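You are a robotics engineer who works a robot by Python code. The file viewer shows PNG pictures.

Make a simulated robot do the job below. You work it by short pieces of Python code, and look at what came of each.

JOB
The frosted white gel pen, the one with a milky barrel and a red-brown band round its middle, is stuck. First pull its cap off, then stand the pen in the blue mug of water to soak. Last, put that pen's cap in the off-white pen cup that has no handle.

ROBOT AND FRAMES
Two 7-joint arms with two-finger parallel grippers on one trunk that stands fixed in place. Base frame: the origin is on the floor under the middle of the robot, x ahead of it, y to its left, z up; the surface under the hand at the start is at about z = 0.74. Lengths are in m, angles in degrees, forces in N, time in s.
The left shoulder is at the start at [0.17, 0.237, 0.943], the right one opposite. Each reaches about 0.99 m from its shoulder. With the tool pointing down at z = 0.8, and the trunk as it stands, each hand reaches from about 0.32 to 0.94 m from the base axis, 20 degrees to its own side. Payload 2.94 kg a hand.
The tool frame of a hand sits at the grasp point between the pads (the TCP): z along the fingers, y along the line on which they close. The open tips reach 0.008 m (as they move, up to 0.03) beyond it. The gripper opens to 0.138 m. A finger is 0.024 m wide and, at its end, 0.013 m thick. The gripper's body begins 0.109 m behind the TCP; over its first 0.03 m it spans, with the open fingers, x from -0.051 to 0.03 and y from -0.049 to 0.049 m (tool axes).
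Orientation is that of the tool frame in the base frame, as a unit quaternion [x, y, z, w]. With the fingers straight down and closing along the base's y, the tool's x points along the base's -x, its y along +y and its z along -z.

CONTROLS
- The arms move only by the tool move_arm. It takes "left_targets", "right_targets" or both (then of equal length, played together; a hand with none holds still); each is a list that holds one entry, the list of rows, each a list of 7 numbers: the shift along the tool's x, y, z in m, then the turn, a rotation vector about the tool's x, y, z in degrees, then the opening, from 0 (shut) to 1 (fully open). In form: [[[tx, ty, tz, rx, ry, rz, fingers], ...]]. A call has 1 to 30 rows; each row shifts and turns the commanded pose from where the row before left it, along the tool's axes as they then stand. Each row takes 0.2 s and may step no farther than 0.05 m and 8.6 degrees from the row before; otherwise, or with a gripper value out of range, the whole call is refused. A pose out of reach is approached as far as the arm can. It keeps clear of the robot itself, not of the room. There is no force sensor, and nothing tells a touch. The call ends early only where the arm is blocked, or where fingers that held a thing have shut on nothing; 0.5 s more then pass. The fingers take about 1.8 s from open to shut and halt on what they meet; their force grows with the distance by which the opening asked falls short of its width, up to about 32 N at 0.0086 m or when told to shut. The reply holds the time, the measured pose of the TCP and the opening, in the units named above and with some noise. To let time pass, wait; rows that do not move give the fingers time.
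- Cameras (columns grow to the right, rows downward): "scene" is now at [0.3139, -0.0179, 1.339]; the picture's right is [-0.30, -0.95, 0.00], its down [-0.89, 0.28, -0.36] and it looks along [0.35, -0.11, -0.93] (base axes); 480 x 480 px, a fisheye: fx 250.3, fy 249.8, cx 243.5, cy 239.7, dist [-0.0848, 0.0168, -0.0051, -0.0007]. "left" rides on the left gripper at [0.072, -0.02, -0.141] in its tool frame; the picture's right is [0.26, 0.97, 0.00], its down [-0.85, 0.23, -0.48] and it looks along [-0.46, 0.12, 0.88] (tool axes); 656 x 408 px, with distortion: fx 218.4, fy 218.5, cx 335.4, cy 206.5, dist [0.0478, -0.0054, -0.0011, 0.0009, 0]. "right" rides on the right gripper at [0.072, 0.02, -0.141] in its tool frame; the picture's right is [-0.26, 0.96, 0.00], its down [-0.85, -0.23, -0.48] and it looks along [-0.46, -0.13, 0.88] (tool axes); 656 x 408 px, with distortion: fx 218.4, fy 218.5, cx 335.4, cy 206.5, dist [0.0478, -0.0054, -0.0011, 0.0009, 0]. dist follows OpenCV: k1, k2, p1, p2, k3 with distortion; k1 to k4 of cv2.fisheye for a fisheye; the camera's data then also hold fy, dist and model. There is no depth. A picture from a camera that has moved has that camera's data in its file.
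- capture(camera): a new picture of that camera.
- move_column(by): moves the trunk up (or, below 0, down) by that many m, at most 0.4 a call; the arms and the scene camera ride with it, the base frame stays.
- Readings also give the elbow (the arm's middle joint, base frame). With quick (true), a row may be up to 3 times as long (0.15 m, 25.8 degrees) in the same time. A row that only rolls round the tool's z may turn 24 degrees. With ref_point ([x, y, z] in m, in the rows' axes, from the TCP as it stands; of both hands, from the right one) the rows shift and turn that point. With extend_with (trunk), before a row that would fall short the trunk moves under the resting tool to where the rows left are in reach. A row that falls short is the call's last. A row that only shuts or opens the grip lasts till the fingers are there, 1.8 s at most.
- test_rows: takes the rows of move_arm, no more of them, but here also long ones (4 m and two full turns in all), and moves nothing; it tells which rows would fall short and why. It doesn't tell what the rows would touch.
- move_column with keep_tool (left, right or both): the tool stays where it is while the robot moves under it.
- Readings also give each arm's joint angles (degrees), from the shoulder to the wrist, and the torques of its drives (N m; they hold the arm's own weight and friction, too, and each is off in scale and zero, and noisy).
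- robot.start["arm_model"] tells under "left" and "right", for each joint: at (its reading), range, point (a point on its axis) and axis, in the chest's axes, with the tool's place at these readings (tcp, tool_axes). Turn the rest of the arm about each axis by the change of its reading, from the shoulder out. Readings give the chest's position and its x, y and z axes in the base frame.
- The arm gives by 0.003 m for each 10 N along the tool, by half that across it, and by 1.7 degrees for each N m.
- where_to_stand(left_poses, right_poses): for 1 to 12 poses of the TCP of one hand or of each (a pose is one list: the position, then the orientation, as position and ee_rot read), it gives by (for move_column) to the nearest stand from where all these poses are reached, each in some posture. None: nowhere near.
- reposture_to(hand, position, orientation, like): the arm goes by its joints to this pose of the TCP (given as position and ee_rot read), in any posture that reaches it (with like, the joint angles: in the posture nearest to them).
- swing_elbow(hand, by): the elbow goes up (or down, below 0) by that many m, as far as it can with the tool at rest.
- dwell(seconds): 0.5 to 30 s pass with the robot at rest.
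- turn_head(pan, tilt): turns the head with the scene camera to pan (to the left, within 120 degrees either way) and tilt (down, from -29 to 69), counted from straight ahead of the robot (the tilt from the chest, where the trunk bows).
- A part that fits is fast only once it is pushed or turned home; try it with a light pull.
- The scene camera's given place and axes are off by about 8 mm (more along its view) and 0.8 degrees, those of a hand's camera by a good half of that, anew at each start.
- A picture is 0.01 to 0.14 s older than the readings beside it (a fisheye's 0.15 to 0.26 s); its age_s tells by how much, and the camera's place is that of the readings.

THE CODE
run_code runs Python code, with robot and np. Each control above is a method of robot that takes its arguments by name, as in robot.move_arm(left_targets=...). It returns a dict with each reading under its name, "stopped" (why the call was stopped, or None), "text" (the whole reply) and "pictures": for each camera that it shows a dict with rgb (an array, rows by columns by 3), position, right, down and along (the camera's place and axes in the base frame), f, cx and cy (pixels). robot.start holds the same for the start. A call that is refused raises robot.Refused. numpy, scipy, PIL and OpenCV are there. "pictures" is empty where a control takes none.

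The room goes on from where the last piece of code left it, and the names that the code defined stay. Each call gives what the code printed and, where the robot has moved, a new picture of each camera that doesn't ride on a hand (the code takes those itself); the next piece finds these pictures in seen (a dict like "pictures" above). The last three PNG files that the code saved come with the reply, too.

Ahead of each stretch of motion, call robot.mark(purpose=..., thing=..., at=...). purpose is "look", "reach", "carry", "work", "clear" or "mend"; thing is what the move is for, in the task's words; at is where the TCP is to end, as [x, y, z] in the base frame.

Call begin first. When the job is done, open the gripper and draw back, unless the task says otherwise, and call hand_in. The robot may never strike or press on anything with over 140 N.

Request:
begin()

```text
The code runs in /workdir/runs/start0.
clock: 0.0
left_position: [0.564, 0.1688, 1.0648]
left_ee_rot: [0.0, 1.0, 0.001, 0.0]
left_gripper_width: 0.1382
left_joint angles: [144.7, 68.4, -81.5, 82.1, -57.0, 115.2, -128.0]
left_joint torques: [17.65, -1.13, 10.0, -4.63, 1.22, 0.05, -0.18]
left_elbow: [0.4085, 0.4331, 1.1574]
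right_position: [0.5654, -0.355, 1.1145]
right_ee_rot: [-0.001, 1.0, 0.001, 0.0]
right_gripper_width: 0.138
right_joint angles: [160.5, 5.1, 90.7, 89.1, 44.5, 115.2, 106.1]
right_joint torques: [17.02, 3.48, -6.57, -4.9, 1.02, 0.11, 0.1]
right_elbow: [0.3918, -0.088, 1.2016]
trunk travel left (down, up): [-0.09, 0.644]
chest position: [0.1273, 0.0004, 0.9187]
chest axes: [[0.9364, -0.0002, -0.3508], [0.0002, 1.0, -0.0001], [0.3508, 0.0, 0.9364]]
head pan, tilt: [-17.4, 68.8]
at 0 s; pictures: scene
```

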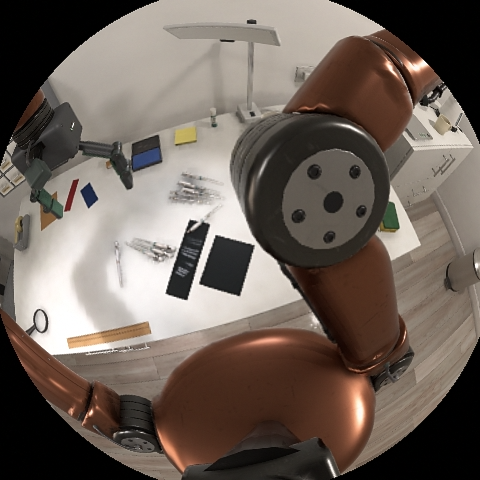

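```python
from PIL import Image
import cv2, json
print({k:v for k,v in robot.start.items() if k not in('pictures','text')})
def cap(c,name=None,s=2):
    r=robot.capture(camera=c)
    p=r['pictures'][c]
    im=Image.fromarray(p['rgb'])
    im.resize((im.width*s,im.height*s),Image.LANCZOS).save((name or c)+'.png')
    return p
S0=cap('scene',s=3);L0=cap('left');R0=cap('right')
for p in (S0,L0,R0): print({k:v for k,v in p.items() if k!='rgb'})
```

```text
{'stopped': None, 'clock': 0.0, 'left_position': [0.564, 0.1688, 1.0648], 'left_ee_rot': [0.0, 1.0, 0.001, 0.0], 'left_gripper_width': 0.1382, 'left_joint angles': [144.7, 68.4, -81.5, 82.1, -57.0, 115.2, -128.0], 'left_joint torques': [17.65, -1.13, 10.0, -4.63, 1.22, 0.05, -0.18], 'left_elbow': [0.4085, 0.4331, 1.1574], 'right_position': [0.5654, -0.355, 1.1145], 'right_ee_rot': [-0.001, 1.0, 0.001, 0.0], 'right_gripper_width': 0.138, 'right_joint angles': [160.5, 5.1, 90.7, 89.1, 44.5, 115.2, 106.1], 'right_joint torques': [17.02, 3.48, -6.57, -4.9, 1.02, 0.11, 0.1], 'right_elbow': [0.3918, -0.088, 1.2016], 'trunk travel left (down, up)': [-0.09, 0.644], 'chest position': [0.1273, 0.0004, 0.9187], 'chest axes': [[0.9364, -0.0002, -0.3508], [0.0002, 1.0, -0.0001], [0.3508, 0.0, 0.9364]], 'head pan, tilt': [-17.4, 68.8], 'arm_model': {'left': {'at': [144.67, 68.43, -81.53, 82.09, -57.04, 115.16, -127.98], 'range': [[-66.0, 170.0], [-23.0, 147.0], [-147.0, 147.0], [2.0, 144.0], [-164.0, 164.0], [-115.0, 115.0], [-172.0, 172.0]], 'point': [[0.0195, 0.1749, 0.0001], [0.0321, 0.2371, 0.038], [0.0727, 0.3038, 0.1187], [0.1778, 0.434, 0.3229], [0.229, 0.3772, 0.4089], [0.2681, 0.1693, 0.5303], [0.2874, 0.1693, 0.4788]], 'axis': [[0.0002, -0.9553, -0.2956], [-0.8161, -0.171, 0.552], [-0.3617, -0.5939, -0.7186], [0.8736, 0.0534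, -0.4838], [-0.3723, 0.7134, -0.5936], [0.7383, 0.6153, 0.2764], [-0.3508, 0.0002, 0.9365]], 'slides': [False, False, False, False, False, False, False], 'tcp': [0.3583, 0.1692, 0.2896], 'tool_axes': [[-0.9365, 0.0002, -0.3508], [0.0002, 1.0, -0.0001], [0.3508, -0.0002, -0.9365]]}, 'right': {'at': [160.49, 5.08, 90.65, 89.11, 44.52, 115.16, 106.13], 'range': [[-66.0, 170.0], [-23.0, 147.0], [-147.0, 147.0], [2.0, 144.0], [-164.0, 164.0], [-115.0, 115.0], [-172.0, 172.0]], 'point': [[0.0195, -0.175, 0.0], [0.0268, -0.2364, 0.0406], [0.0634, -0.1833, 0.1325], [0.1515, -0.0873, 0.3621], [0.1712, -0.168, 0.4416], [0.2502, -0.3541, 0.5782], [0.2696, -0.3541, 0.5267]], 'axis': [[-0.0001, -0.9554, 0.2954], [0.9427, -0.0986, -0.3186], [0.3261, 0.4726, 0.8187], [0.9419, -0.0886, -0.3241], [0.0857, -0.8693, 0.4868], [0.8993, 0.2778, 0.3378], [0.3517, -0.0004, -0.9361]], 'slides': [False, False, False, False, False, False, False], 'tcp': [0.3406, -0.3542, 0.3376], 'tool_axes': [[-0.9361, 0.0001, -0.3517], [0.0002, 1.0, -0.0004], [0.3517, -0.0004, -0.9361]]}}}
{'position': array([ 0.3139, -0.0179,  1.339 ]), 'right': array([-2.998e-01, -9.540e-01,  2.000e-04]), 'down': array([-0.8893,  0.2794, -0.3619]), 'along': array([ 0.3452, -0.1087, -0.9322]), 'f': 250.3, 'cx': 243.5, 'cy': 239.7, 'fy': 249.8, 'dist': array([-0.0848,  0.0168, -0.0051, -0.0007]), 'model': 'fisheye', 'age_s': 0.222}
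{'position': array([0.4916, 0.1486, 1.204 ]), 'right': array([-2.615e-01,  9.652e-01, -7.000e-04]), 'down': array([0.8491, 0.2304, 0.4753]), 'along': array([ 0.4589,  0.1238, -0.8798]), 'f': 218.4, 'cx': 335.4, 'cy': 206.5, 'fy': 218.5, 'dist': array([ 0.0478, -0.0054, -0.0011,  0.0009,  0.    ]), 'model': 'radial', 'age_s': 0.041}
{'position': array([ 0.492 , -0.3336,  1.2553]), 'right': array([2.621e-01, 9.650e-01, 5.000e-04]), 'down': array([ 0.8493, -0.231 ,  0.4747]), 'along': array([ 0.4582, -0.1239, -0.8801]), 'f': 218.4, 'cx': 335.4, 'cy': 206.5, 'fy': 218.5, 'dist': array([ 0.0478, -0.0054, -0.0011,  0.0009,  0.    ]), 'model': 'radial', 'age_s': 0.05}
at 0 s; pictures: scene.png, left.png, right.png
```

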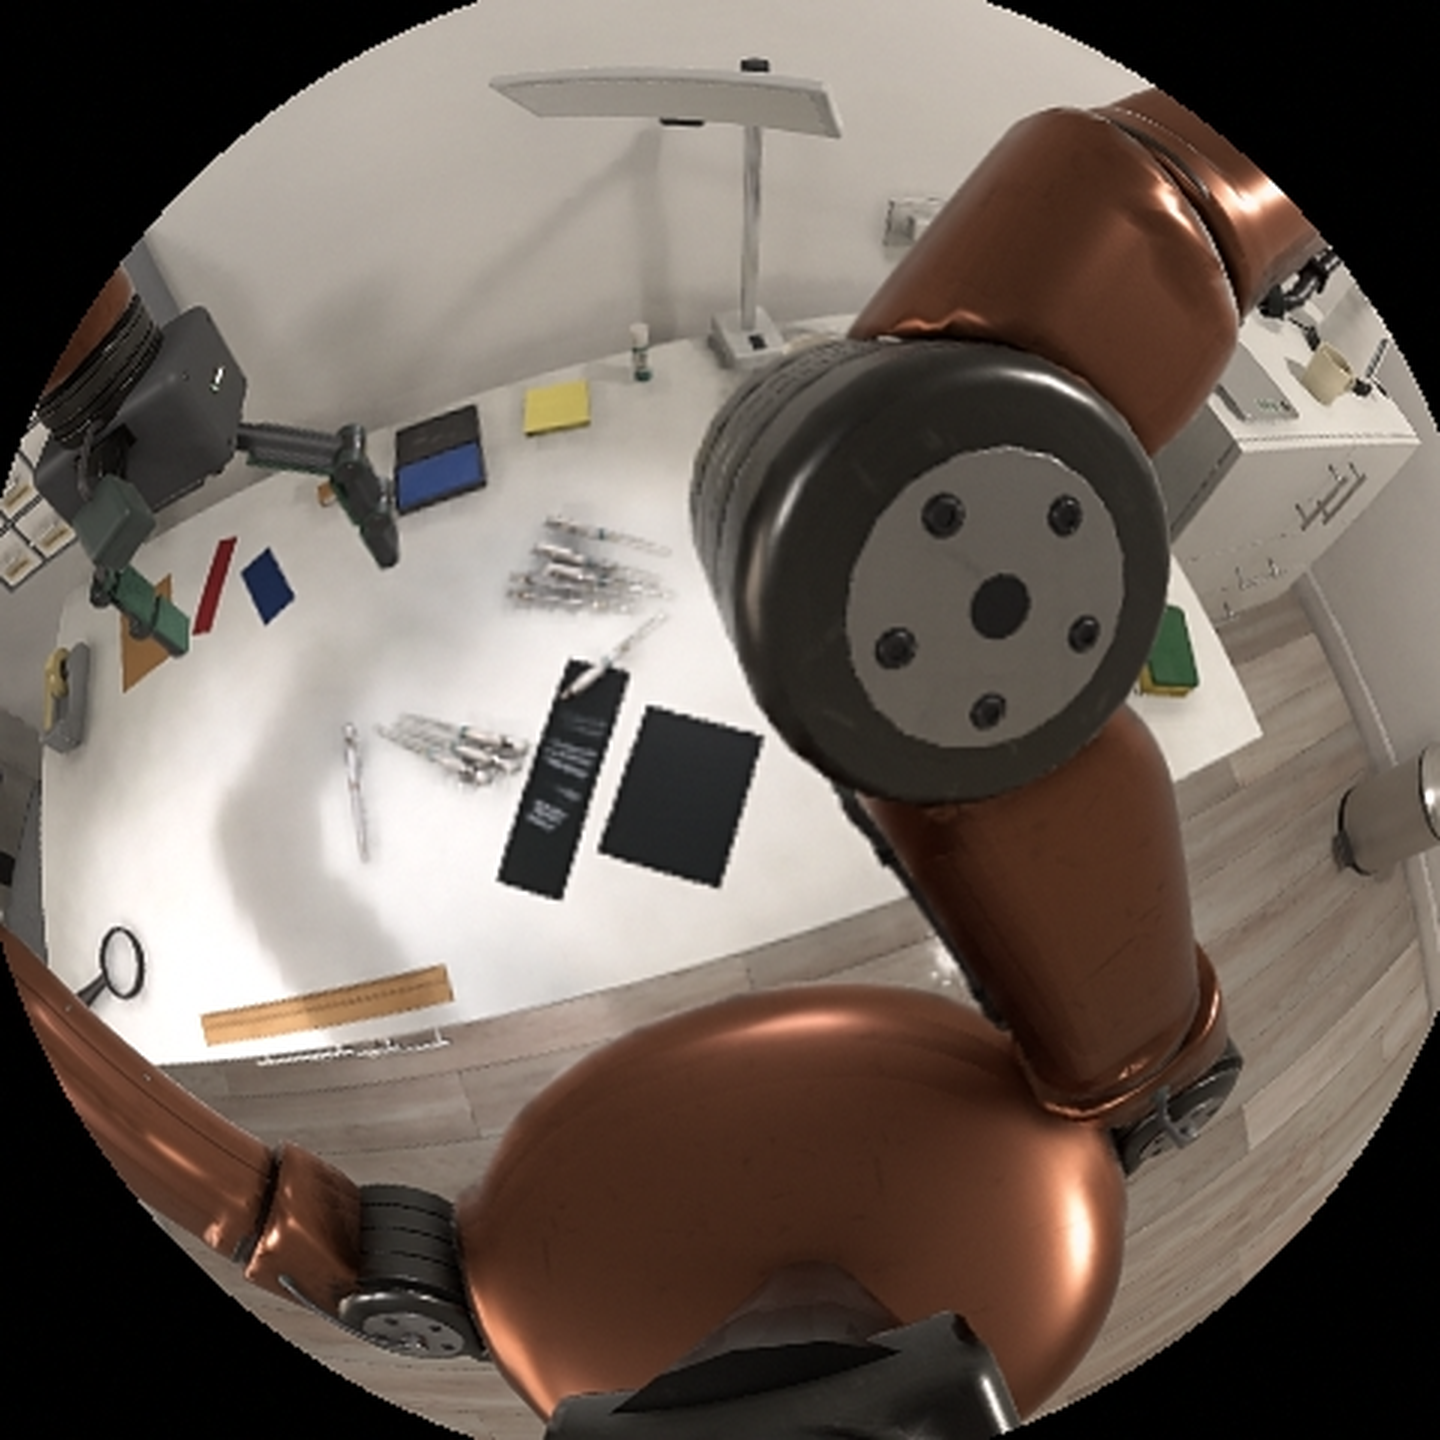

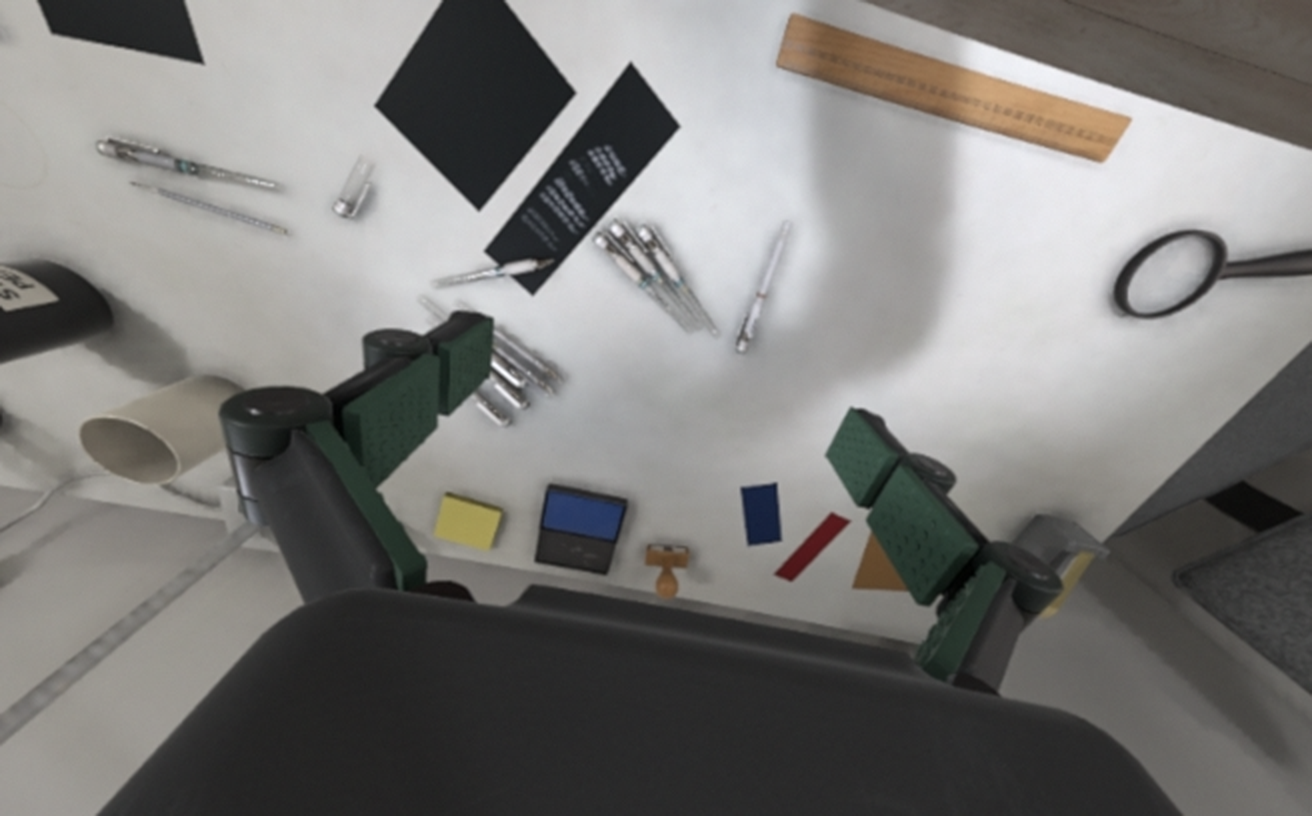

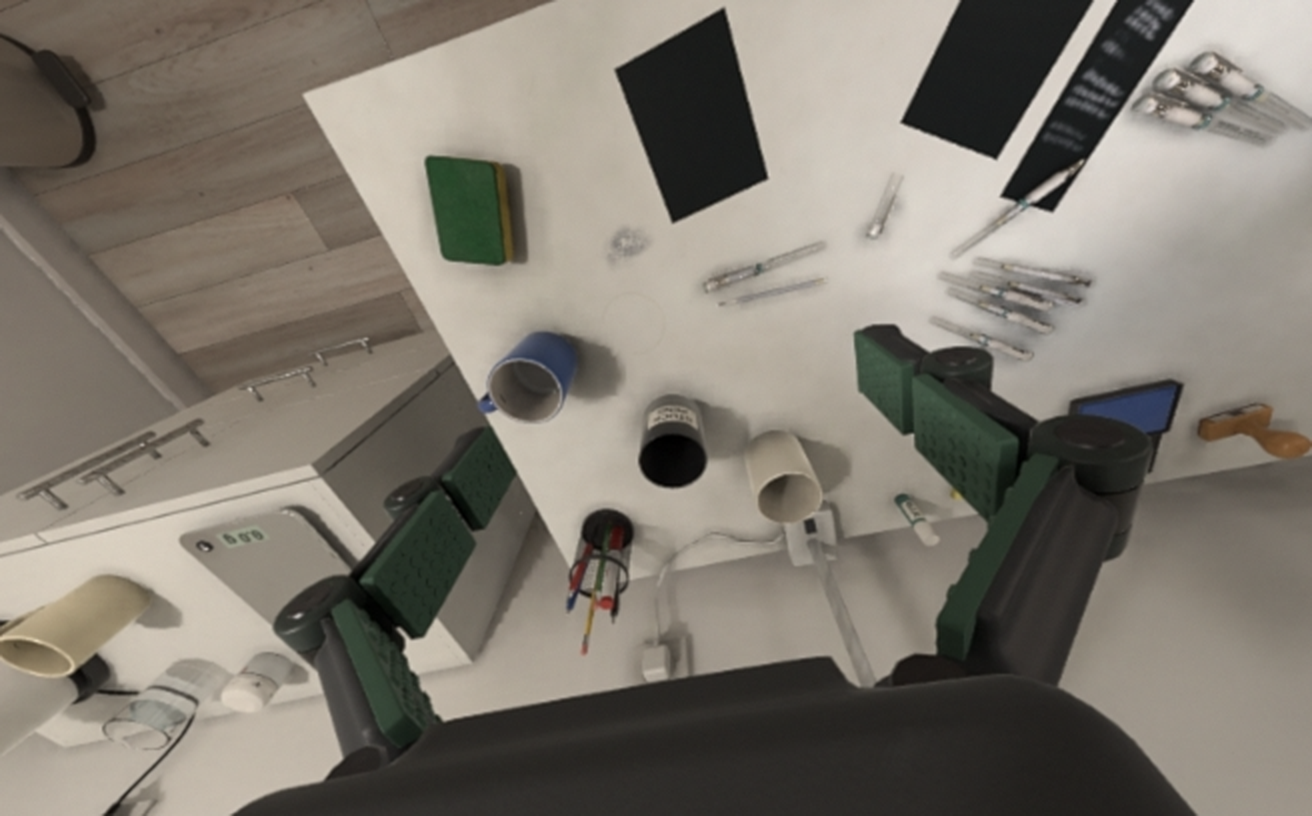

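```python
from scipy.spatial.transform import Rotation as Rot
def Kmat(p): return np.array([[p['f'],0,p['cx']],[0,p.get('fy',p['f']),p['cy']],[0,0,1.]])
def Rcam(p):
    M=np.stack([p['right'],p['down'],p['along']],1)
    U,_,Vt=np.linalg.svd(M);return U@Vt
def ray(p,u,v):
    pt=np.array([[[u,v]]],float)
    if p['model']=='fisheye': n=cv2.fisheye.undistortPoints(pt,Kmat(p),np.array(p['dist'],float))[0,0]
    else: n=cv2.undistortPointsIter(pt,Kmat(p),np.array(p['dist'],float),None,None,(3,100,1e-9))[0,0]
    d=Rcam(p)@np.array([n[0],n[1],1]);return np.array(p['position']),d/np.linalg.norm(d)
def onz(p,u,v,z=0.74):
    o,d=ray(p,u,v);return o+d*(z-o[2])/d[2]
def proj(p,X):
    X=np.atleast_2d(np.array(X,float));c=(X-p['position'])@Rcam(p)
    if p['model']=='fisheye': q,_=cv2.fisheye.projectPoints(c[None],np.zeros(3),np.zeros(3),Kmat(p),np.array(p['dist'],float))
    else: q,_=cv2.projectPoints(c,np.zeros(3),np.zeros(3),Kmat(p),np.array(p['dist'],float))
    return q.reshape(-1,2)
def tri(obs):
    A=np.zeros((3,3));b=np.zeros(3);rs=[ray(*o) for o in obs]
    for o,d in rs:
        M=np.eye(3)-np.outer(d,d);A+=M;b+=M@o
    X=np.linalg.solve(A,b)
    return X,[round(float(np.linalg.norm(np.cross(X-o,d))),4) for o,d in rs]
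from PIL import ImageDraw
def crop(p,x0,y0,x1,y1,name,s=None,step=10,marks=None,gain=None):
    a=p['rgb'] if isinstance(p,dict) else p
    a=a[y0:y1,x0:x1]
    if gain is not None: a=np.clip((a.astype(float)-gain[0])*255/(gain[1]-gain[0]),0,255)
    a=a.astype(np.uint8)
    s=s or max(1,int(1000/max(x1-x0,y1-y0)))
    im=Image.fromarray(a).resize(((x1-x0)*s,(y1-y0)*s),Image.BICUBIC)
    d=ImageDraw.Draw(im)
    for x in range((x0//step+1)*step,x1,step):
        X=(x-x0+.5)*s;d.line([X,0,X,8],fill=(255,0,0));d.text((X+2,8),str(x),fill=(255,0,0))
    for y in range((y0//step+1)*step,y1,step):
        Y=(y-y0+.5)*s;d.line([0,Y,8,Y],fill=(255,0,0));d.text((10,Y-4),str(y),fill=(255,0,0))
    if marks is not None:
        for (u,v) in marks:
            X=(u-x0+.5)*s;Y=(v-y0+.5)*s;d.ellipse([X-2,Y-2,X+2,Y+2],fill=(0,255,0))
    im.save(name+'.png')
def avg(c,n=8):
    ps=[robot.capture(camera=c)['pictures'][c] for i in range(n)]
    p=dict(ps[0]);p['rgb']=np.mean([q['rgb'].astype(float) for q in ps],0)
    for k in('position','right','down','along'):p[k]=np.mean([q[k] for q in ps],0)
    return p
np.set_printoptions(precision=4,suppress=True)
L0=avg('left',5);R0=avg('right',5);S0=avg('scene',5)
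crop(L0,280,90,420,190,'a')
crop(R0,220,140,440,290,'b')
crop(S0,90,150,240,300,'c')
```

```text
at 0 s; pictures: a.png, b.png, c.png
```

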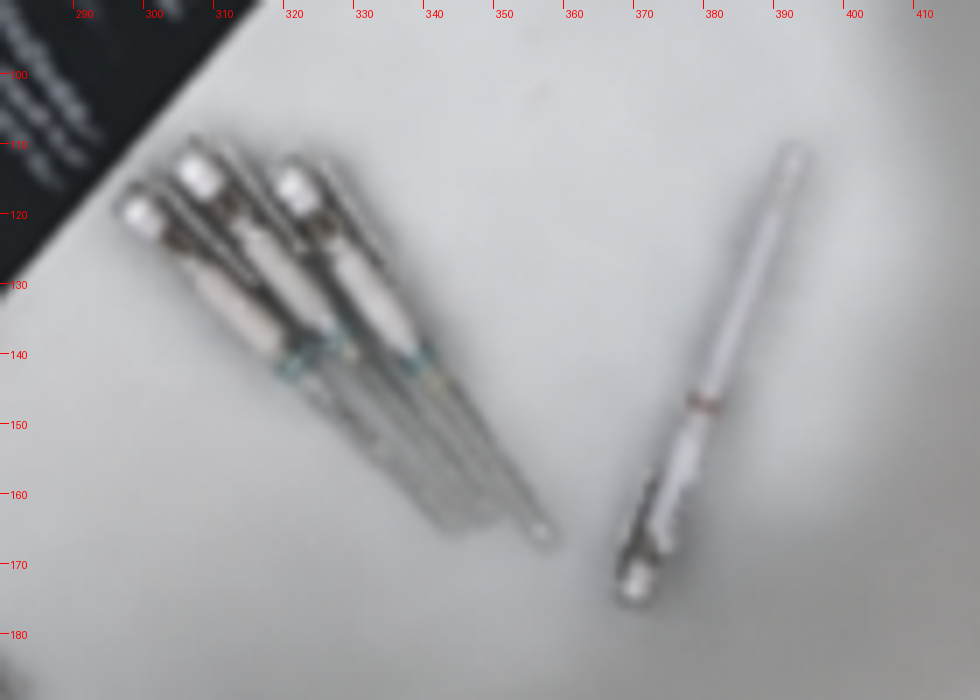

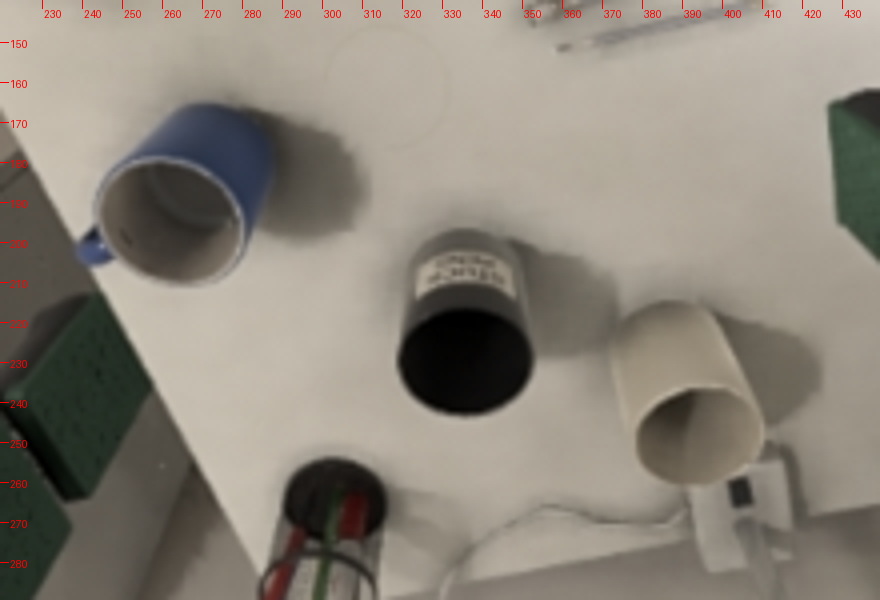

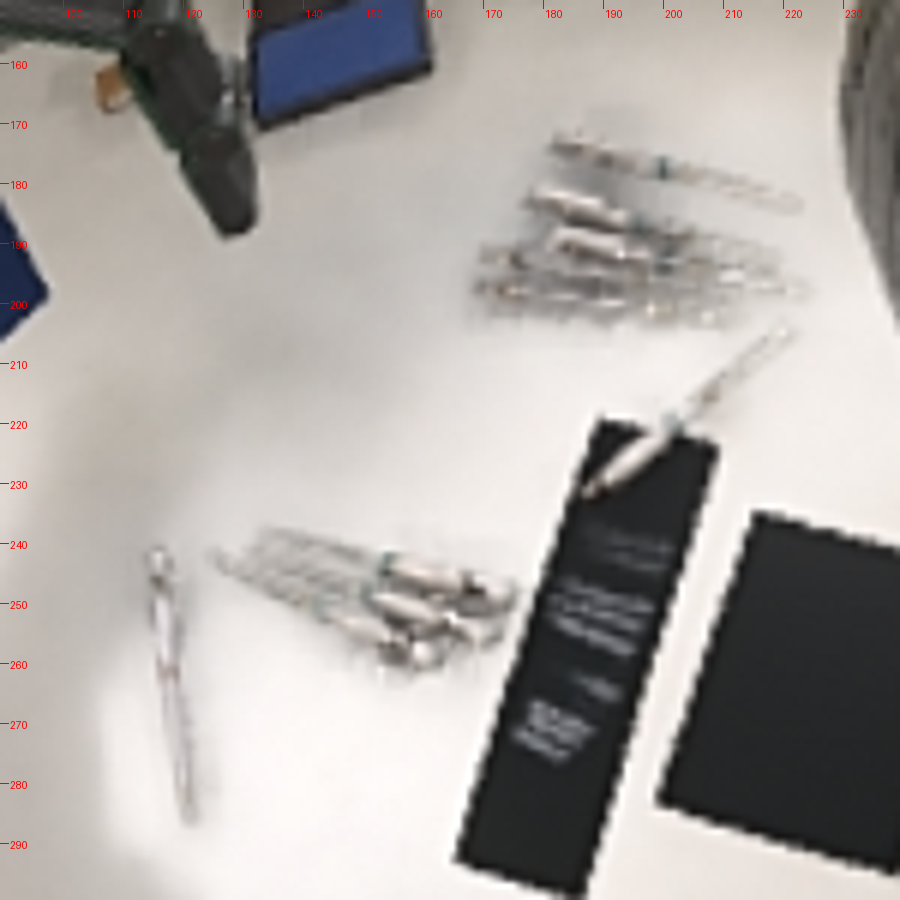

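```python
for n,l,s in [('tail',(393.5,110),(121.3,287)),('band',(380.2,147.3),(117.6,261.3)),('captop',(369.5,176),(115.5,240.3))]:
    print(n,onz(L0,*l,0.746),onz(S0,*s,0.746),tri([(L0,*l),(S0,*s)]))
# card corners
print(tri([(L0,266.5,147.3),(S0,188.7,218.7),(R0,526.5,106)]))
print(tri([(L0,242,125.3),(S0,209.5,223),(R0,499.5,98)]))
print(tri([(L0,239,105),(S0,214.7,234.3),(R0,498.5,79.5)]))
print(tri([(L0,186.7,52),(S0,254.3,245),(R0,450,61)]))
crop(L0,0,110,140,260,'a')
crop(R0,230,155,300,220,'b',step=5)
crop(R0,360,200,430,275,'c',step=5)
```

```text
tail [0.5002 0.2651 0.746 ] [0.5019 0.2637 0.746 ] (array([0.5008, 0.2638, 0.7477]), [0.001, 0.001])
band [0.5721 0.266  0.746 ] [0.5765 0.2635 0.746 ] (array([0.5725, 0.2627, 0.7518]), [0.0024, 0.0024])
captop [0.6368 0.2657 0.746 ] [0.6415 0.2629 0.746 ] (array([0.6372, 0.2627, 0.7505]), [0.0026, 0.0026])
(array([0.6356, 0.0371, 0.7429]), [0.0016, 0.0021, 0.0007])
(array([ 0.6057, -0.0145,  0.741 ]), [0.0014, 0.0023, 0.0014])
(array([ 0.57  , -0.0204,  0.7426]), [0.0007, 0.0014, 0.001])
(array([ 0.5123, -0.1094,  0.7397]), [0.0006, 0.0014, 0.0012])
at 0 s; pictures: a.png, b.png, c.png
```

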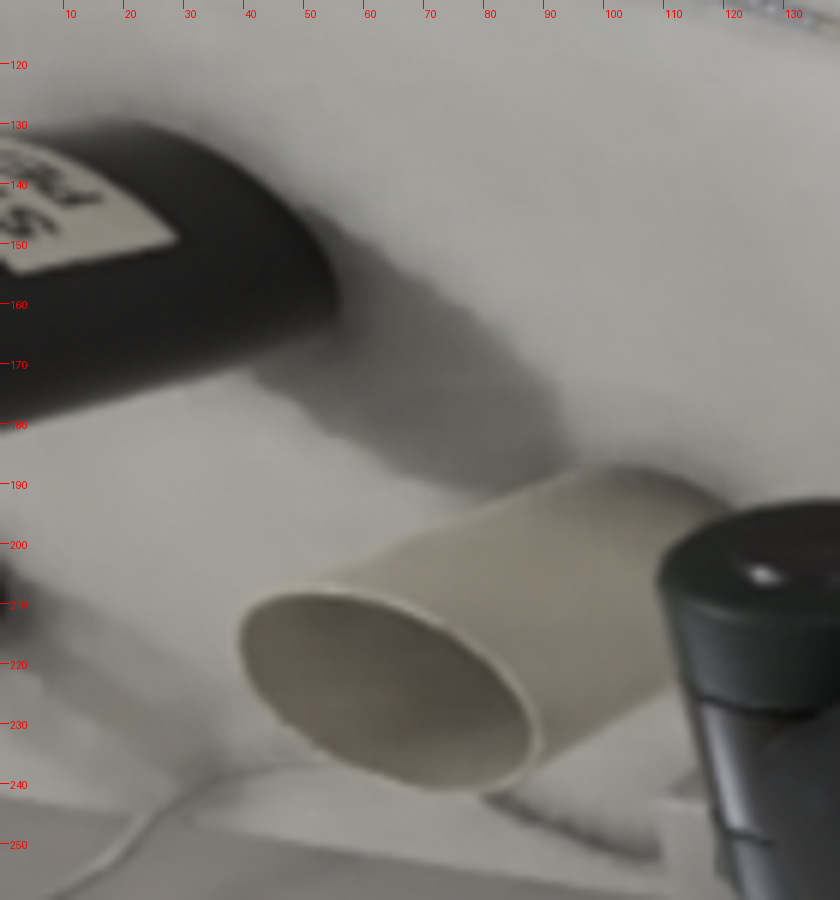

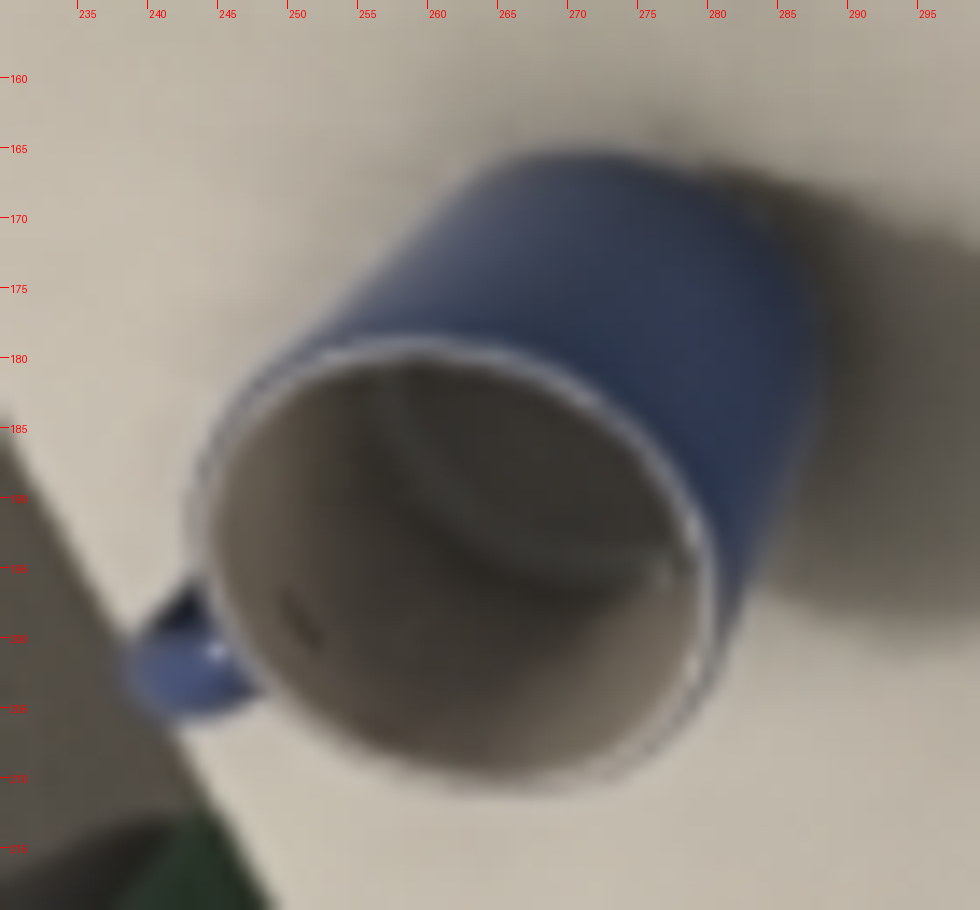

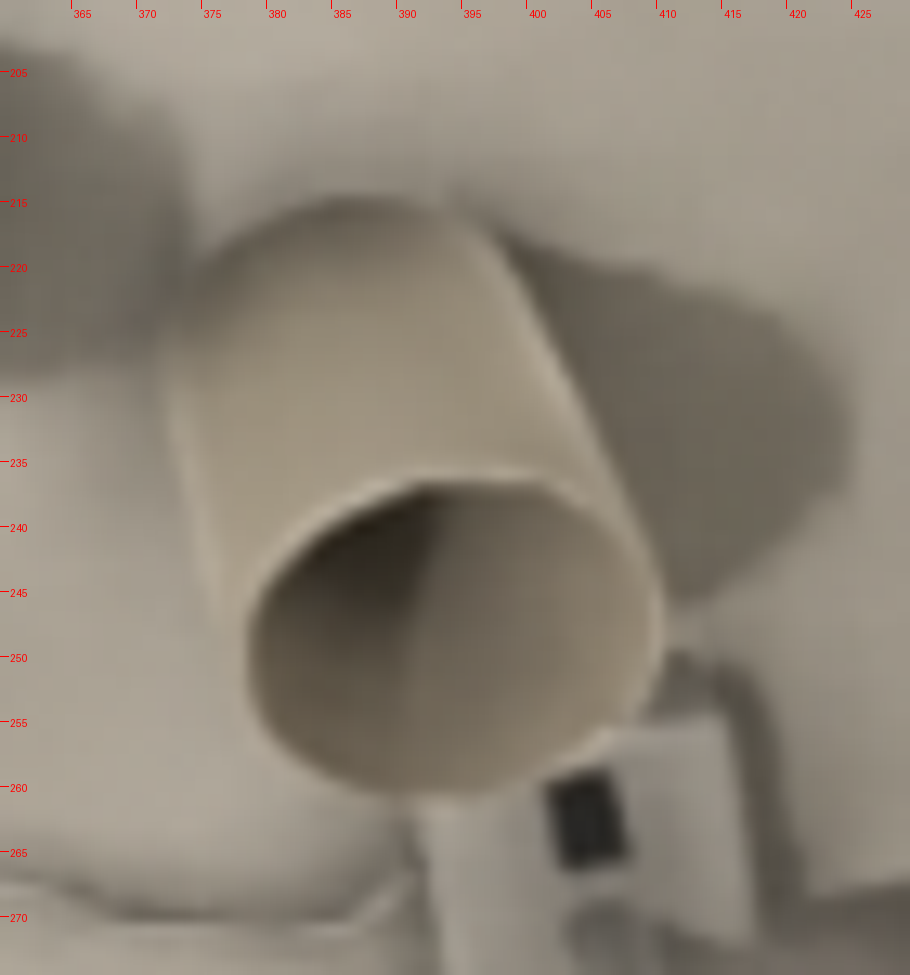

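```python
from scipy.optimize import least_squares
def fitc(P):
    P=np.array(P)[:,:2];A=np.c_[2*P,np.ones(len(P))];s=np.linalg.lstsq(A,(P**2).sum(1),rcond=None)[0]
    r=np.sqrt(s[2]+s[0]**2+s[1]**2);return s[:2],r,np.std(np.linalg.norm(P-s[:2],axis=1))
cupR=[(378.3,250),(381,242.5),(388,237.3),(396,236),(404,238),(410.3,247),(406,256.5),(394,261.3),(384,259)]
cupL=[(39,217),(44,209.5),(52,208),(66,211),(80,219),(89,231),(85,239),(75,241.7),(60,238),(46,229)]
for z in (0.82,0.83,0.84,0.85,0.86):
    print(z,fitc([onz(R0,*q,z) for q in cupR]),fitc([onz(L0,*q,z) for q in cupL]))
print('cup base',fitc([onz(R0,*q,.741) for q in [(372,225),(375,219.5),(381,216),(388,214.6),(394,216),(398,218.5)]]))
mugR=[(244,191),(247,184),(253,180),(260,179),(267,180.6),(274,185),(279,191.5),(280.3,198),(278.5,205),(273,209.5),(266,210.7),(258,209.4),(250,204.8),(245.5,198.5)]
for z in (0.81,0.82,0.83,0.84,0.85,0.86):
    print(z,fitc([onz(R0,*q,z) for q in mugR]))
B=[onz(R0,*q,.741) for q in [(263,167),(267,165.2),(272,165),(278,166.7),(283,170),(286.5,175),(288,180)]]
print(np.array(B),fitc(B))
print('black cup',onz(R0,336,229.7,.84),'mesh',onz(R0,303,264,.745))
print('lampbase',tri([(R0,404.5,262.5),(S0,252.6,114)]))
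for z in (1.1,1.15,1.2): print(z,[onz(S0,*q,z) for q in [(252,21),(164,27),(280,45),(275,26),(179,38)]])
print([onz(S0,*q,.77) for q in [(249,109)]])
print('table corners',onz(R0,152,47),onz(R0,270,258),onz(L0,440,0))
```

```text
0.82 (array([ 0.8748, -0.2841]), np.float64(0.04013949322617696), np.float64(0.0005857768569206877)) (array([ 0.8754, -0.3061]), np.float64(0.03975642035867762), np.float64(0.00039248338510058283))
0.83 (array([ 0.866 , -0.2853]), np.float64(0.0392173821941036), np.float64(0.0005723200028678229)) (array([ 0.8654, -0.2943]), np.float64(0.03872109691182646), np.float64(0.00038226246361364993))
0.84 (array([ 0.8572, -0.2864]), np.float64(0.038295271162030325), np.float64(0.0005588631488149676)) (array([ 0.8554, -0.2824]), np.float64(0.03768577346498406), np.float64(0.0003720415421266331))
0.85 (array([ 0.8484, -0.2875]), np.float64(0.03737316012995696), np.float64(0.0005454062947621163)) (array([ 0.8454, -0.2706]), np.float64(0.036650450018145854), np.float64(0.00036182062063968255))
0.86 (array([ 0.8396, -0.2887]), np.float64(0.03645104909787396), np.float64(0.0005319494407092411)) (array([ 0.8354, -0.2588]), np.float64(0.03561512657131339), np.float64(0.00035159969915258876))
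cup base (array([ 0.8606, -0.2861]), np.float64(0.04073534440881109), np.float64(0.00038666675817950174))
0.81 (array([ 0.6541, -0.5472]), np.float64(0.03963915867423896), np.float64(0.0005177366805892608))
0.82 (array([ 0.6504, -0.5424]), np.float64(0.03874899117650233), np.float64(0.0005061099866618207))
0.83 (array([ 0.6468, -0.5376]), np.float64(0.037858823678770685), np.float64(0.0004944832927343388))
0.84 (array([ 0.6432, -0.5328]), np.float64(0.03696865618102861), np.float64(0.00048285659880692704))
0.85 (array([ 0.6395, -0.528 ]), np.float64(0.0360784886832915), np.float64(0.00047122990487947217))
0.86 (array([ 0.6359, -0.5232]), np.float64(0.0351883211855471), np.float64(0.0004596032109520247))
[[ 0.6089 -0.5469  0.741 ]
 [ 0.6072 -0.5358  0.741 ]
 [ 0.6098 -0.524   0.741 ]
 [ 0.6175 -0.5117  0.741 ]
 [ 0.6284 -0.5032  0.741 ]
 [ 0.6426 -0.4996  0.741 ]
 [ 0.6559 -0.5009  0.741 ]] (array([ 0.6452, -0.5371]), np.float64(0.037723796267298194), np.float64(0.00015494672102206718))
black cup [ 0.7668 -0.4066  0.84  ] mesh [ 0.9257 -0.5546  0.745 ]
lampbase (array([ 0.9725, -0.2575,  0.7692]), [0.0028, 0.0028])
1.1 [array([ 1.1511, -0.3111,  1.1   ]), array([ 1.2823, -0.0192,  1.1   ]), array([ 0.8718, -0.2885,  1.1   ]), array([ 1.0703, -0.3608,  1.1   ]), array([ 1.054 , -0.0557,  1.1   ])]
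1.15 [array([ 0.9759, -0.2498,  1.15  ]), array([ 1.0797, -0.0189,  1.15  ]), array([ 0.7551, -0.2319,  1.15  ]), array([ 0.9121, -0.2891,  1.15  ]), array([ 0.8991, -0.0478,  1.15  ])]
1.2 [array([ 0.8008, -0.1884,  1.2   ]), array([ 0.8771, -0.0187,  1.2   ]), array([ 0.6384, -0.1752,  1.2   ]), array([ 0.7538, -0.2174,  1.2   ]), array([ 0.7443, -0.0399,  1.2   ])]
[array([ 1.0005, -0.2545,  0.77  ])]
table corners [ 0.3459 -0.6477  0.74  ] [ 0.8802 -0.6456  0.74  ] [0.3403 0.2751 0.74  ]
at 0 s; pictures: none, as the robot has not moved
```

```python
print('neighbour tails',onz(L0,358,167.5,.745),onz(L0,350,163,.745),onz(L0,339,141,.745))
print('cap mouth?',onz(L0,376,158,.746))
def frame(z,x):
    z=np.array(z,float);z/=np.linalg.norm(z);x=np.array(x,float);x-=z*(x@z);x/=np.linalg.norm(x)
    return Rot.from_matrix(np.stack([x,np.cross(z,x),z],1))
DOWN=frame([0,0,-1],[-1,0,0])
W=0.138
st=robot.start
cmd={h:[np.array(st[h+'_position']),Rot.from_quat(st[h+'_ee_rot']),1.0] for h in('left','right')}
def rows_from(h,poses,start=None):
    p,R,_=start or cmd[h];rows=[]
    for q,Q,g in poses:
        rows.append([*map(float,R.inv().apply(q-p)),*map(float,(R.inv()*Q).as_rotvec(degrees=True)),float(g)]);p,R=q,Q
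    return rows
s45=np.sqrt(.5)
LH=frame([0,-s45,-s45],[0,-s45,s45]);RH=frame([0,s45,-s45],[-1,0,0])
pL=np.array([0.58,0.02,0.88])
pR=pL+LH.apply([0.12,0,0.024])
d=np.array([0.69,-0.523,0]);d/=np.linalg.norm(d)
def cupR_(t): 
    t=np.radians(t);return frame(d*np.sin(t)+np.array([0,0,-np.cos(t)]),[0,0,1])
A=np.array
for t in (35,40,45,50):
    Q=cupR_(t);pc=A([0.86,-0.286,0.825])-Q.apply([0,0,.024])
    r=robot.test_rows(left_targets=[rows_from('left',[(A([.615,.265,.772]),DOWN,.2),(A([.615,.265,.83]),DOWN,.2),(pL,LH,.2),(pc+[0,0,.06],Q,.2),(pc,Q,.2)])]);print(t,r['text'])
r=robot.test_rows(right_targets=[rows_from('right',[(pR-RH.apply([0,0,.06]),RH,.3),(pR,RH,.3),(pR-RH.apply([0,0,.06]),RH,.3),(A([.646,-.537,1.0]),DOWN,.3),(A([.646,-.537,.88]),DOWN,.3)])]);print(r['text'])
AM=st['arm_model']
def fk(h,q,rd=None):
    rd=rd or st;m=AM[h];R=np.eye(3);t=np.zeros(3);pts=[]
    for i in range(7):
        a=A(m['axis'][i]);a=a/np.linalg.norm(a);p=A(m['point'][i]);pts.append(R@p+t)
        Ri=Rot.from_rotvec(a*np.radians(q[i]-m['at'][i])).as_matrix()
        t=t+R@(p-Ri@p);R=R@Ri
    C=A(rd['chest axes']).T;c=A(rd['chest position'])
    return C@(R@A(m['tcp'])+t)+c,Rot.from_matrix(C@R@A(m['tool_axes']).T),A([C@p+c for p in pts])
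for h in('left','right'):
    p,R,pts=fk(h,st[h+'_joint angles']);print(p,R.as_quat());print(pts)
crop(S0,150,0,300,130,'a');crop(R0,0,260,160,400,'b');crop(L0,200,130,330,230,'c')
```

```text
neighbour tails [0.6252 0.2354 0.745 ] [0.6202 0.2157 0.745 ] [0.5821 0.1804 0.745 ]
cap mouth? [0.5953 0.2655 0.746 ]
35 every row is in reach
40 every row is in reach
45 every row is in reach
50 every row is in reach
right hand would fall short: row 1, 3 (row 1: joint 1, 6 at its end (1 is at the shoulder); short by 0.11 m and 19.0 degrees; another posture of the arm reaches the last pose; with extend_with the robot looks for a place from which the rows are in reach)
[0.564  0.1692 1.0645] [ 0.001   1.     -0.     -0.0001]
[[0.1456 0.1753 0.9119]
 [0.1707 0.2375 0.943 ]
 [0.2371 0.3041 1.0044]
 [0.4072 0.4342 1.1588]
 [0.4852 0.3773 1.2214]
 [0.564  0.1693 1.3215]
 [0.564  0.1693 1.2665]]
[ 0.5646 -0.3537  1.1152] [-0.0003  1.      0.0004  0.0001]
[[ 0.1455 -0.1746  0.9119]
 [ 0.1666 -0.236   0.9473]
 [ 0.2331 -0.1829  1.0206]
 [ 0.3962 -0.087   1.2047]
 [ 0.4425 -0.1678  1.2722]
 [ 0.5645 -0.3539  1.3722]
 [ 0.5646 -0.3538  1.3172]]
at 0 s; pictures: scene, a.png, b.png, c.png
```

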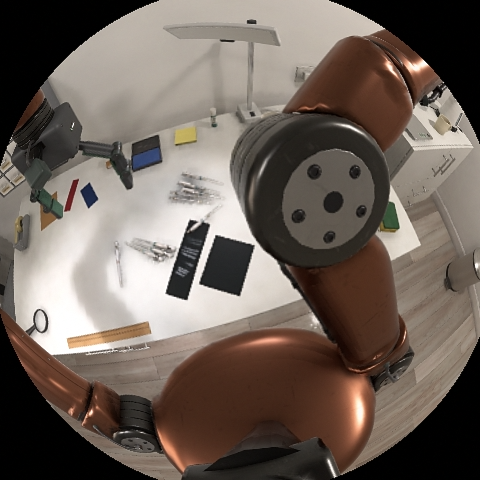

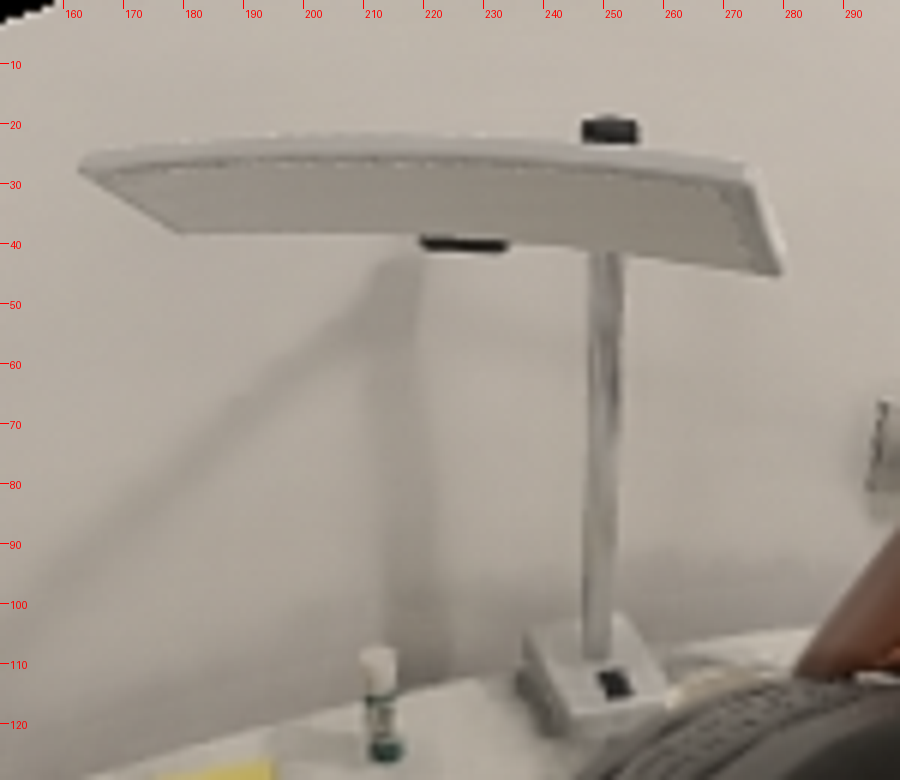

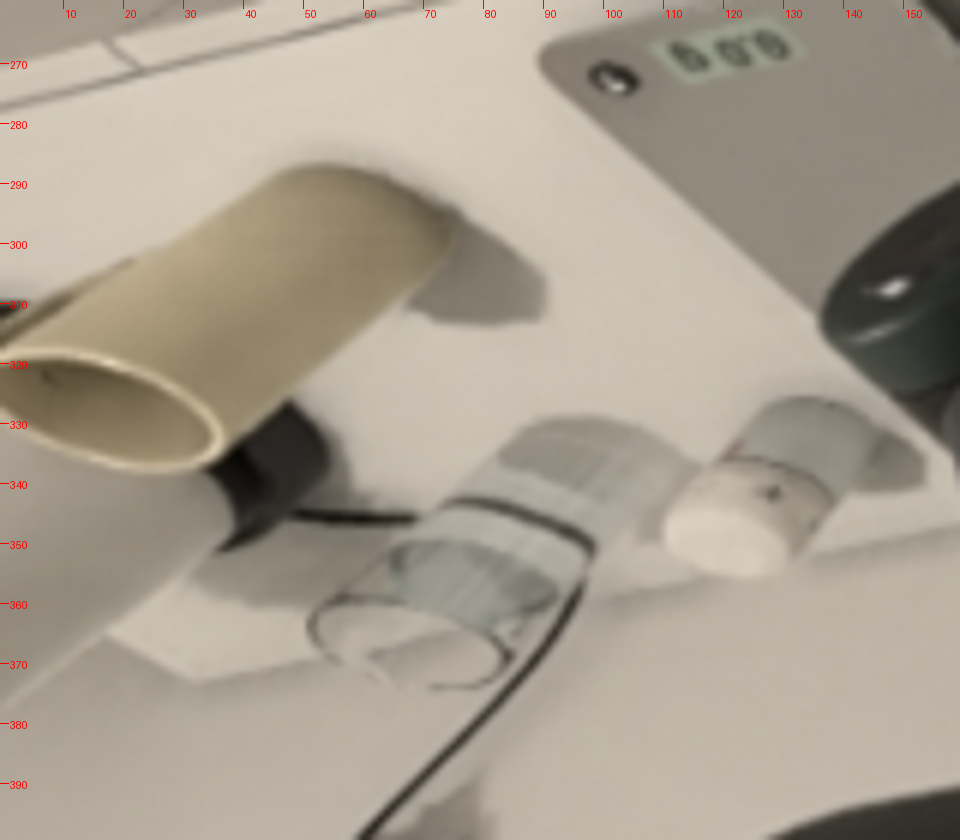

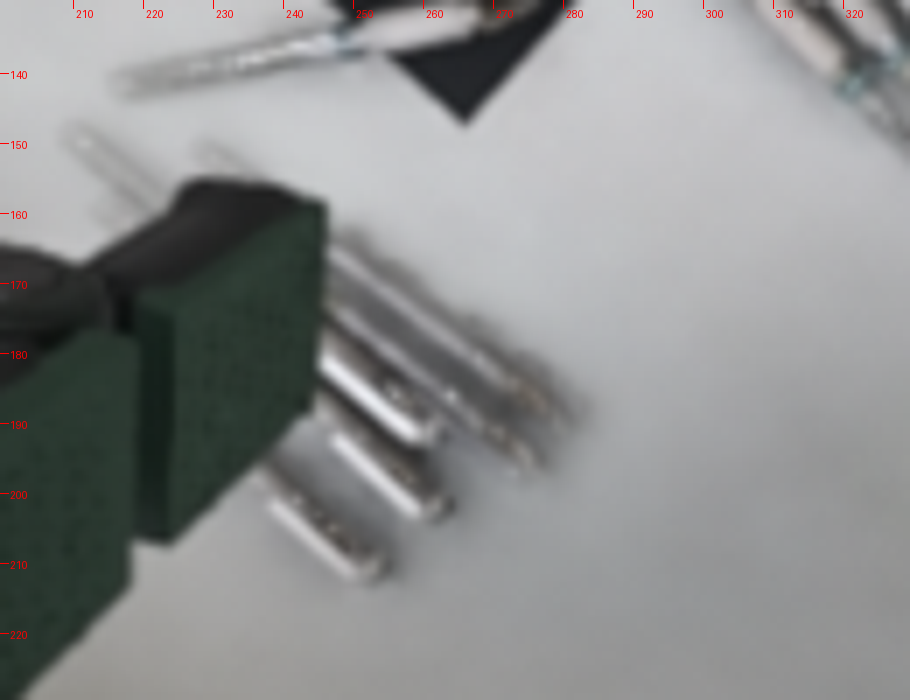

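```python
cs=[(162.5,27.5),(274.5,29),(279.5,45),(179,38)]
D=A([ray(S0,*c)[1] for c in cs]);o=S0['position']
M=np.stack([D[0],-D[1],D[2],-D[3]],1);n=np.linalg.svd(M)[2][-1];n/=n[2]
for s in (.5,.6,.7):
    P=o+D*(n*s)[:,None];print(P,np.linalg.norm(P[0]-P[1]),np.linalg.norm(P[1]-P[2]),np.degrees(np.arccos((P[0]-P[1])@(P[2]-P[1])/np.linalg.norm(P[0]-P[1])/np.linalg.norm(P[1]-P[2]))))
def ik(h,p,R,q0,w=1e-4):
    rg=A(AM[h]['range'])
    def f(q):
        a,B,_=fk(h,q);return np.r_[a-p,(B*R.inv()).as_rotvec()*.3,(q-q0)*w*.1]
    s=least_squares(f,np.clip(q0,rg[:,0]+1,rg[:,1]-1),bounds=(rg[:,0],rg[:,1]))
    return s.x,np.linalg.norm(s.fun[:6])
rng=np.random.default_rng(0)
pre=pR-RH.apply([0,0,.06]);print(pre)
sol=[]
for i in range(40):
    rg=A(AM['right']['range']);q,e=ik('right',pre,RH,rng.uniform(rg[:,0],rg[:,1]))
    if e<1e-3: sol.append((np.abs(q-st['right_joint angles']).sum(),q.round(0),fk('right',q)[2][3]))
for s in sorted(sol,key=lambda s:s[0]):print(s)
```

```text
[[ 0.8468 -0.0155  1.2072]
 [ 0.6918 -0.1888  1.213 ]
 [ 0.734  -0.2206  1.159 ]
 [ 0.889  -0.0473  1.1533]] 0.23251537765053162 0.07553009174154926 85.66195811989576
[[ 0.9533 -0.015   1.1809]
 [ 0.7674 -0.2229  1.1878]
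 [ 0.8181 -0.2611  1.123 ]
 [ 1.004  -0.0532  1.1161]] 0.2790184531806379 0.09063611008985911 85.66195811989574
[[ 1.0599 -0.0145  1.1545]
 [ 0.843  -0.2571  1.1626]
 [ 0.9021 -0.3017  1.087 ]
 [ 1.119  -0.0591  1.079 ]] 0.32552152871074436 0.10574212843816895 85.6619581198957
[ 0.58   -0.1242  0.9903]
(np.float64(539.6667779099305), array([  82.,   44.,   10.,  117.,  114., -115.,   92.]), array([ 0.4965, -0.4147,  0.8408]))
(np.float64(539.6667805419441), array([  82.,   44.,   10.,  117.,  114., -115.,   92.]), array([ 0.4965, -0.4147,  0.8408]))
(np.float64(539.6673858094724), array([  82.,   44.,   10.,  117.,  114., -115.,   92.]), array([ 0.4965, -0.4147,  0.8408]))
(np.float64(550.7273509731554), array([  84.,   45.,    3.,   96.,  -78.,  115., -111.]), array([ 0.5004, -0.4119,  0.851 ]))
(np.float64(550.7277810691508), array([  84.,   45.,    3.,   96.,  -78.,  115., -111.]), array([ 0.5004, -0.4119,  0.851 ]))
(np.float64(558.0669362355604), array([  84.,   48.,    0.,   96.,  -75.,  112., -112.]), array([ 0.4939, -0.4264,  0.8578]))
(np.float64(579.2504904063086), array([ 84.,  68.,  -9., 117., 125., -91.,  80.]), array([ 0.4299, -0.5164,  0.9244]))
(np.float64(601.5802493200649), array([ 92.,  79., -23., 116., 132., -81.,  73.]), array([ 0.3916, -0.5425,  0.9813]))
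(np.float64(604.2920156964333), array([ 93.,  81., -26., 116., 133., -80.,  72.]), array([ 0.3872, -0.5443,  0.9883]))
(np.float64(605.1664136571426), array([  86.,   66.,  -19.,   97.,  -61.,   94., -119.]), array([ 0.4442, -0.5022,  0.9188]))
(np.float64(623.0429155965626), array([107.,  87., -45., 116., 140., -73.,  65.]), array([ 0.3575, -0.5503,  1.0372]))
(np.float64(623.2531415146796), array([  89.,   73.,  -28.,   98.,  -55.,   88., -123.]), array([ 0.4223, -0.5223,  0.9492]))
(np.float64(625.5643709357684), array([110.,  88., -48., 116., 141., -72.,  64.]), array([ 0.3536, -0.5503,  1.0439]))
(np.float64(641.9993718189884), array([  95.,   79.,  -40.,   99.,  -48.,   81., -128.]), array([ 0.3984, -0.537 ,  0.9843]))
(np.float64(646.3793977881487), array([  97.,   81.,  -43.,  100.,  -47.,   80., -130.]), array([ 0.3926, -0.5395,  0.9931]))
(np.float64(662.502090356551), array([ 107.,   86.,  -59.,  101.,  -40.,   75., -135.]), array([ 0.3708, -0.5454,  1.0273]))
(np.float64(683.0954342372704), array([-35., 129.,  89., 106., 151., -68.,  51.]), array([ 0.3087, -0.5257,  1.1029]))
(np.float64(713.5763974093418), array([ -47.,  130.,   87.,   94.,  -30.,   70., -147.]), array([ 0.3282, -0.5293,  1.0752]))
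at 0 s; pictures: none, as the robot has not moved
```

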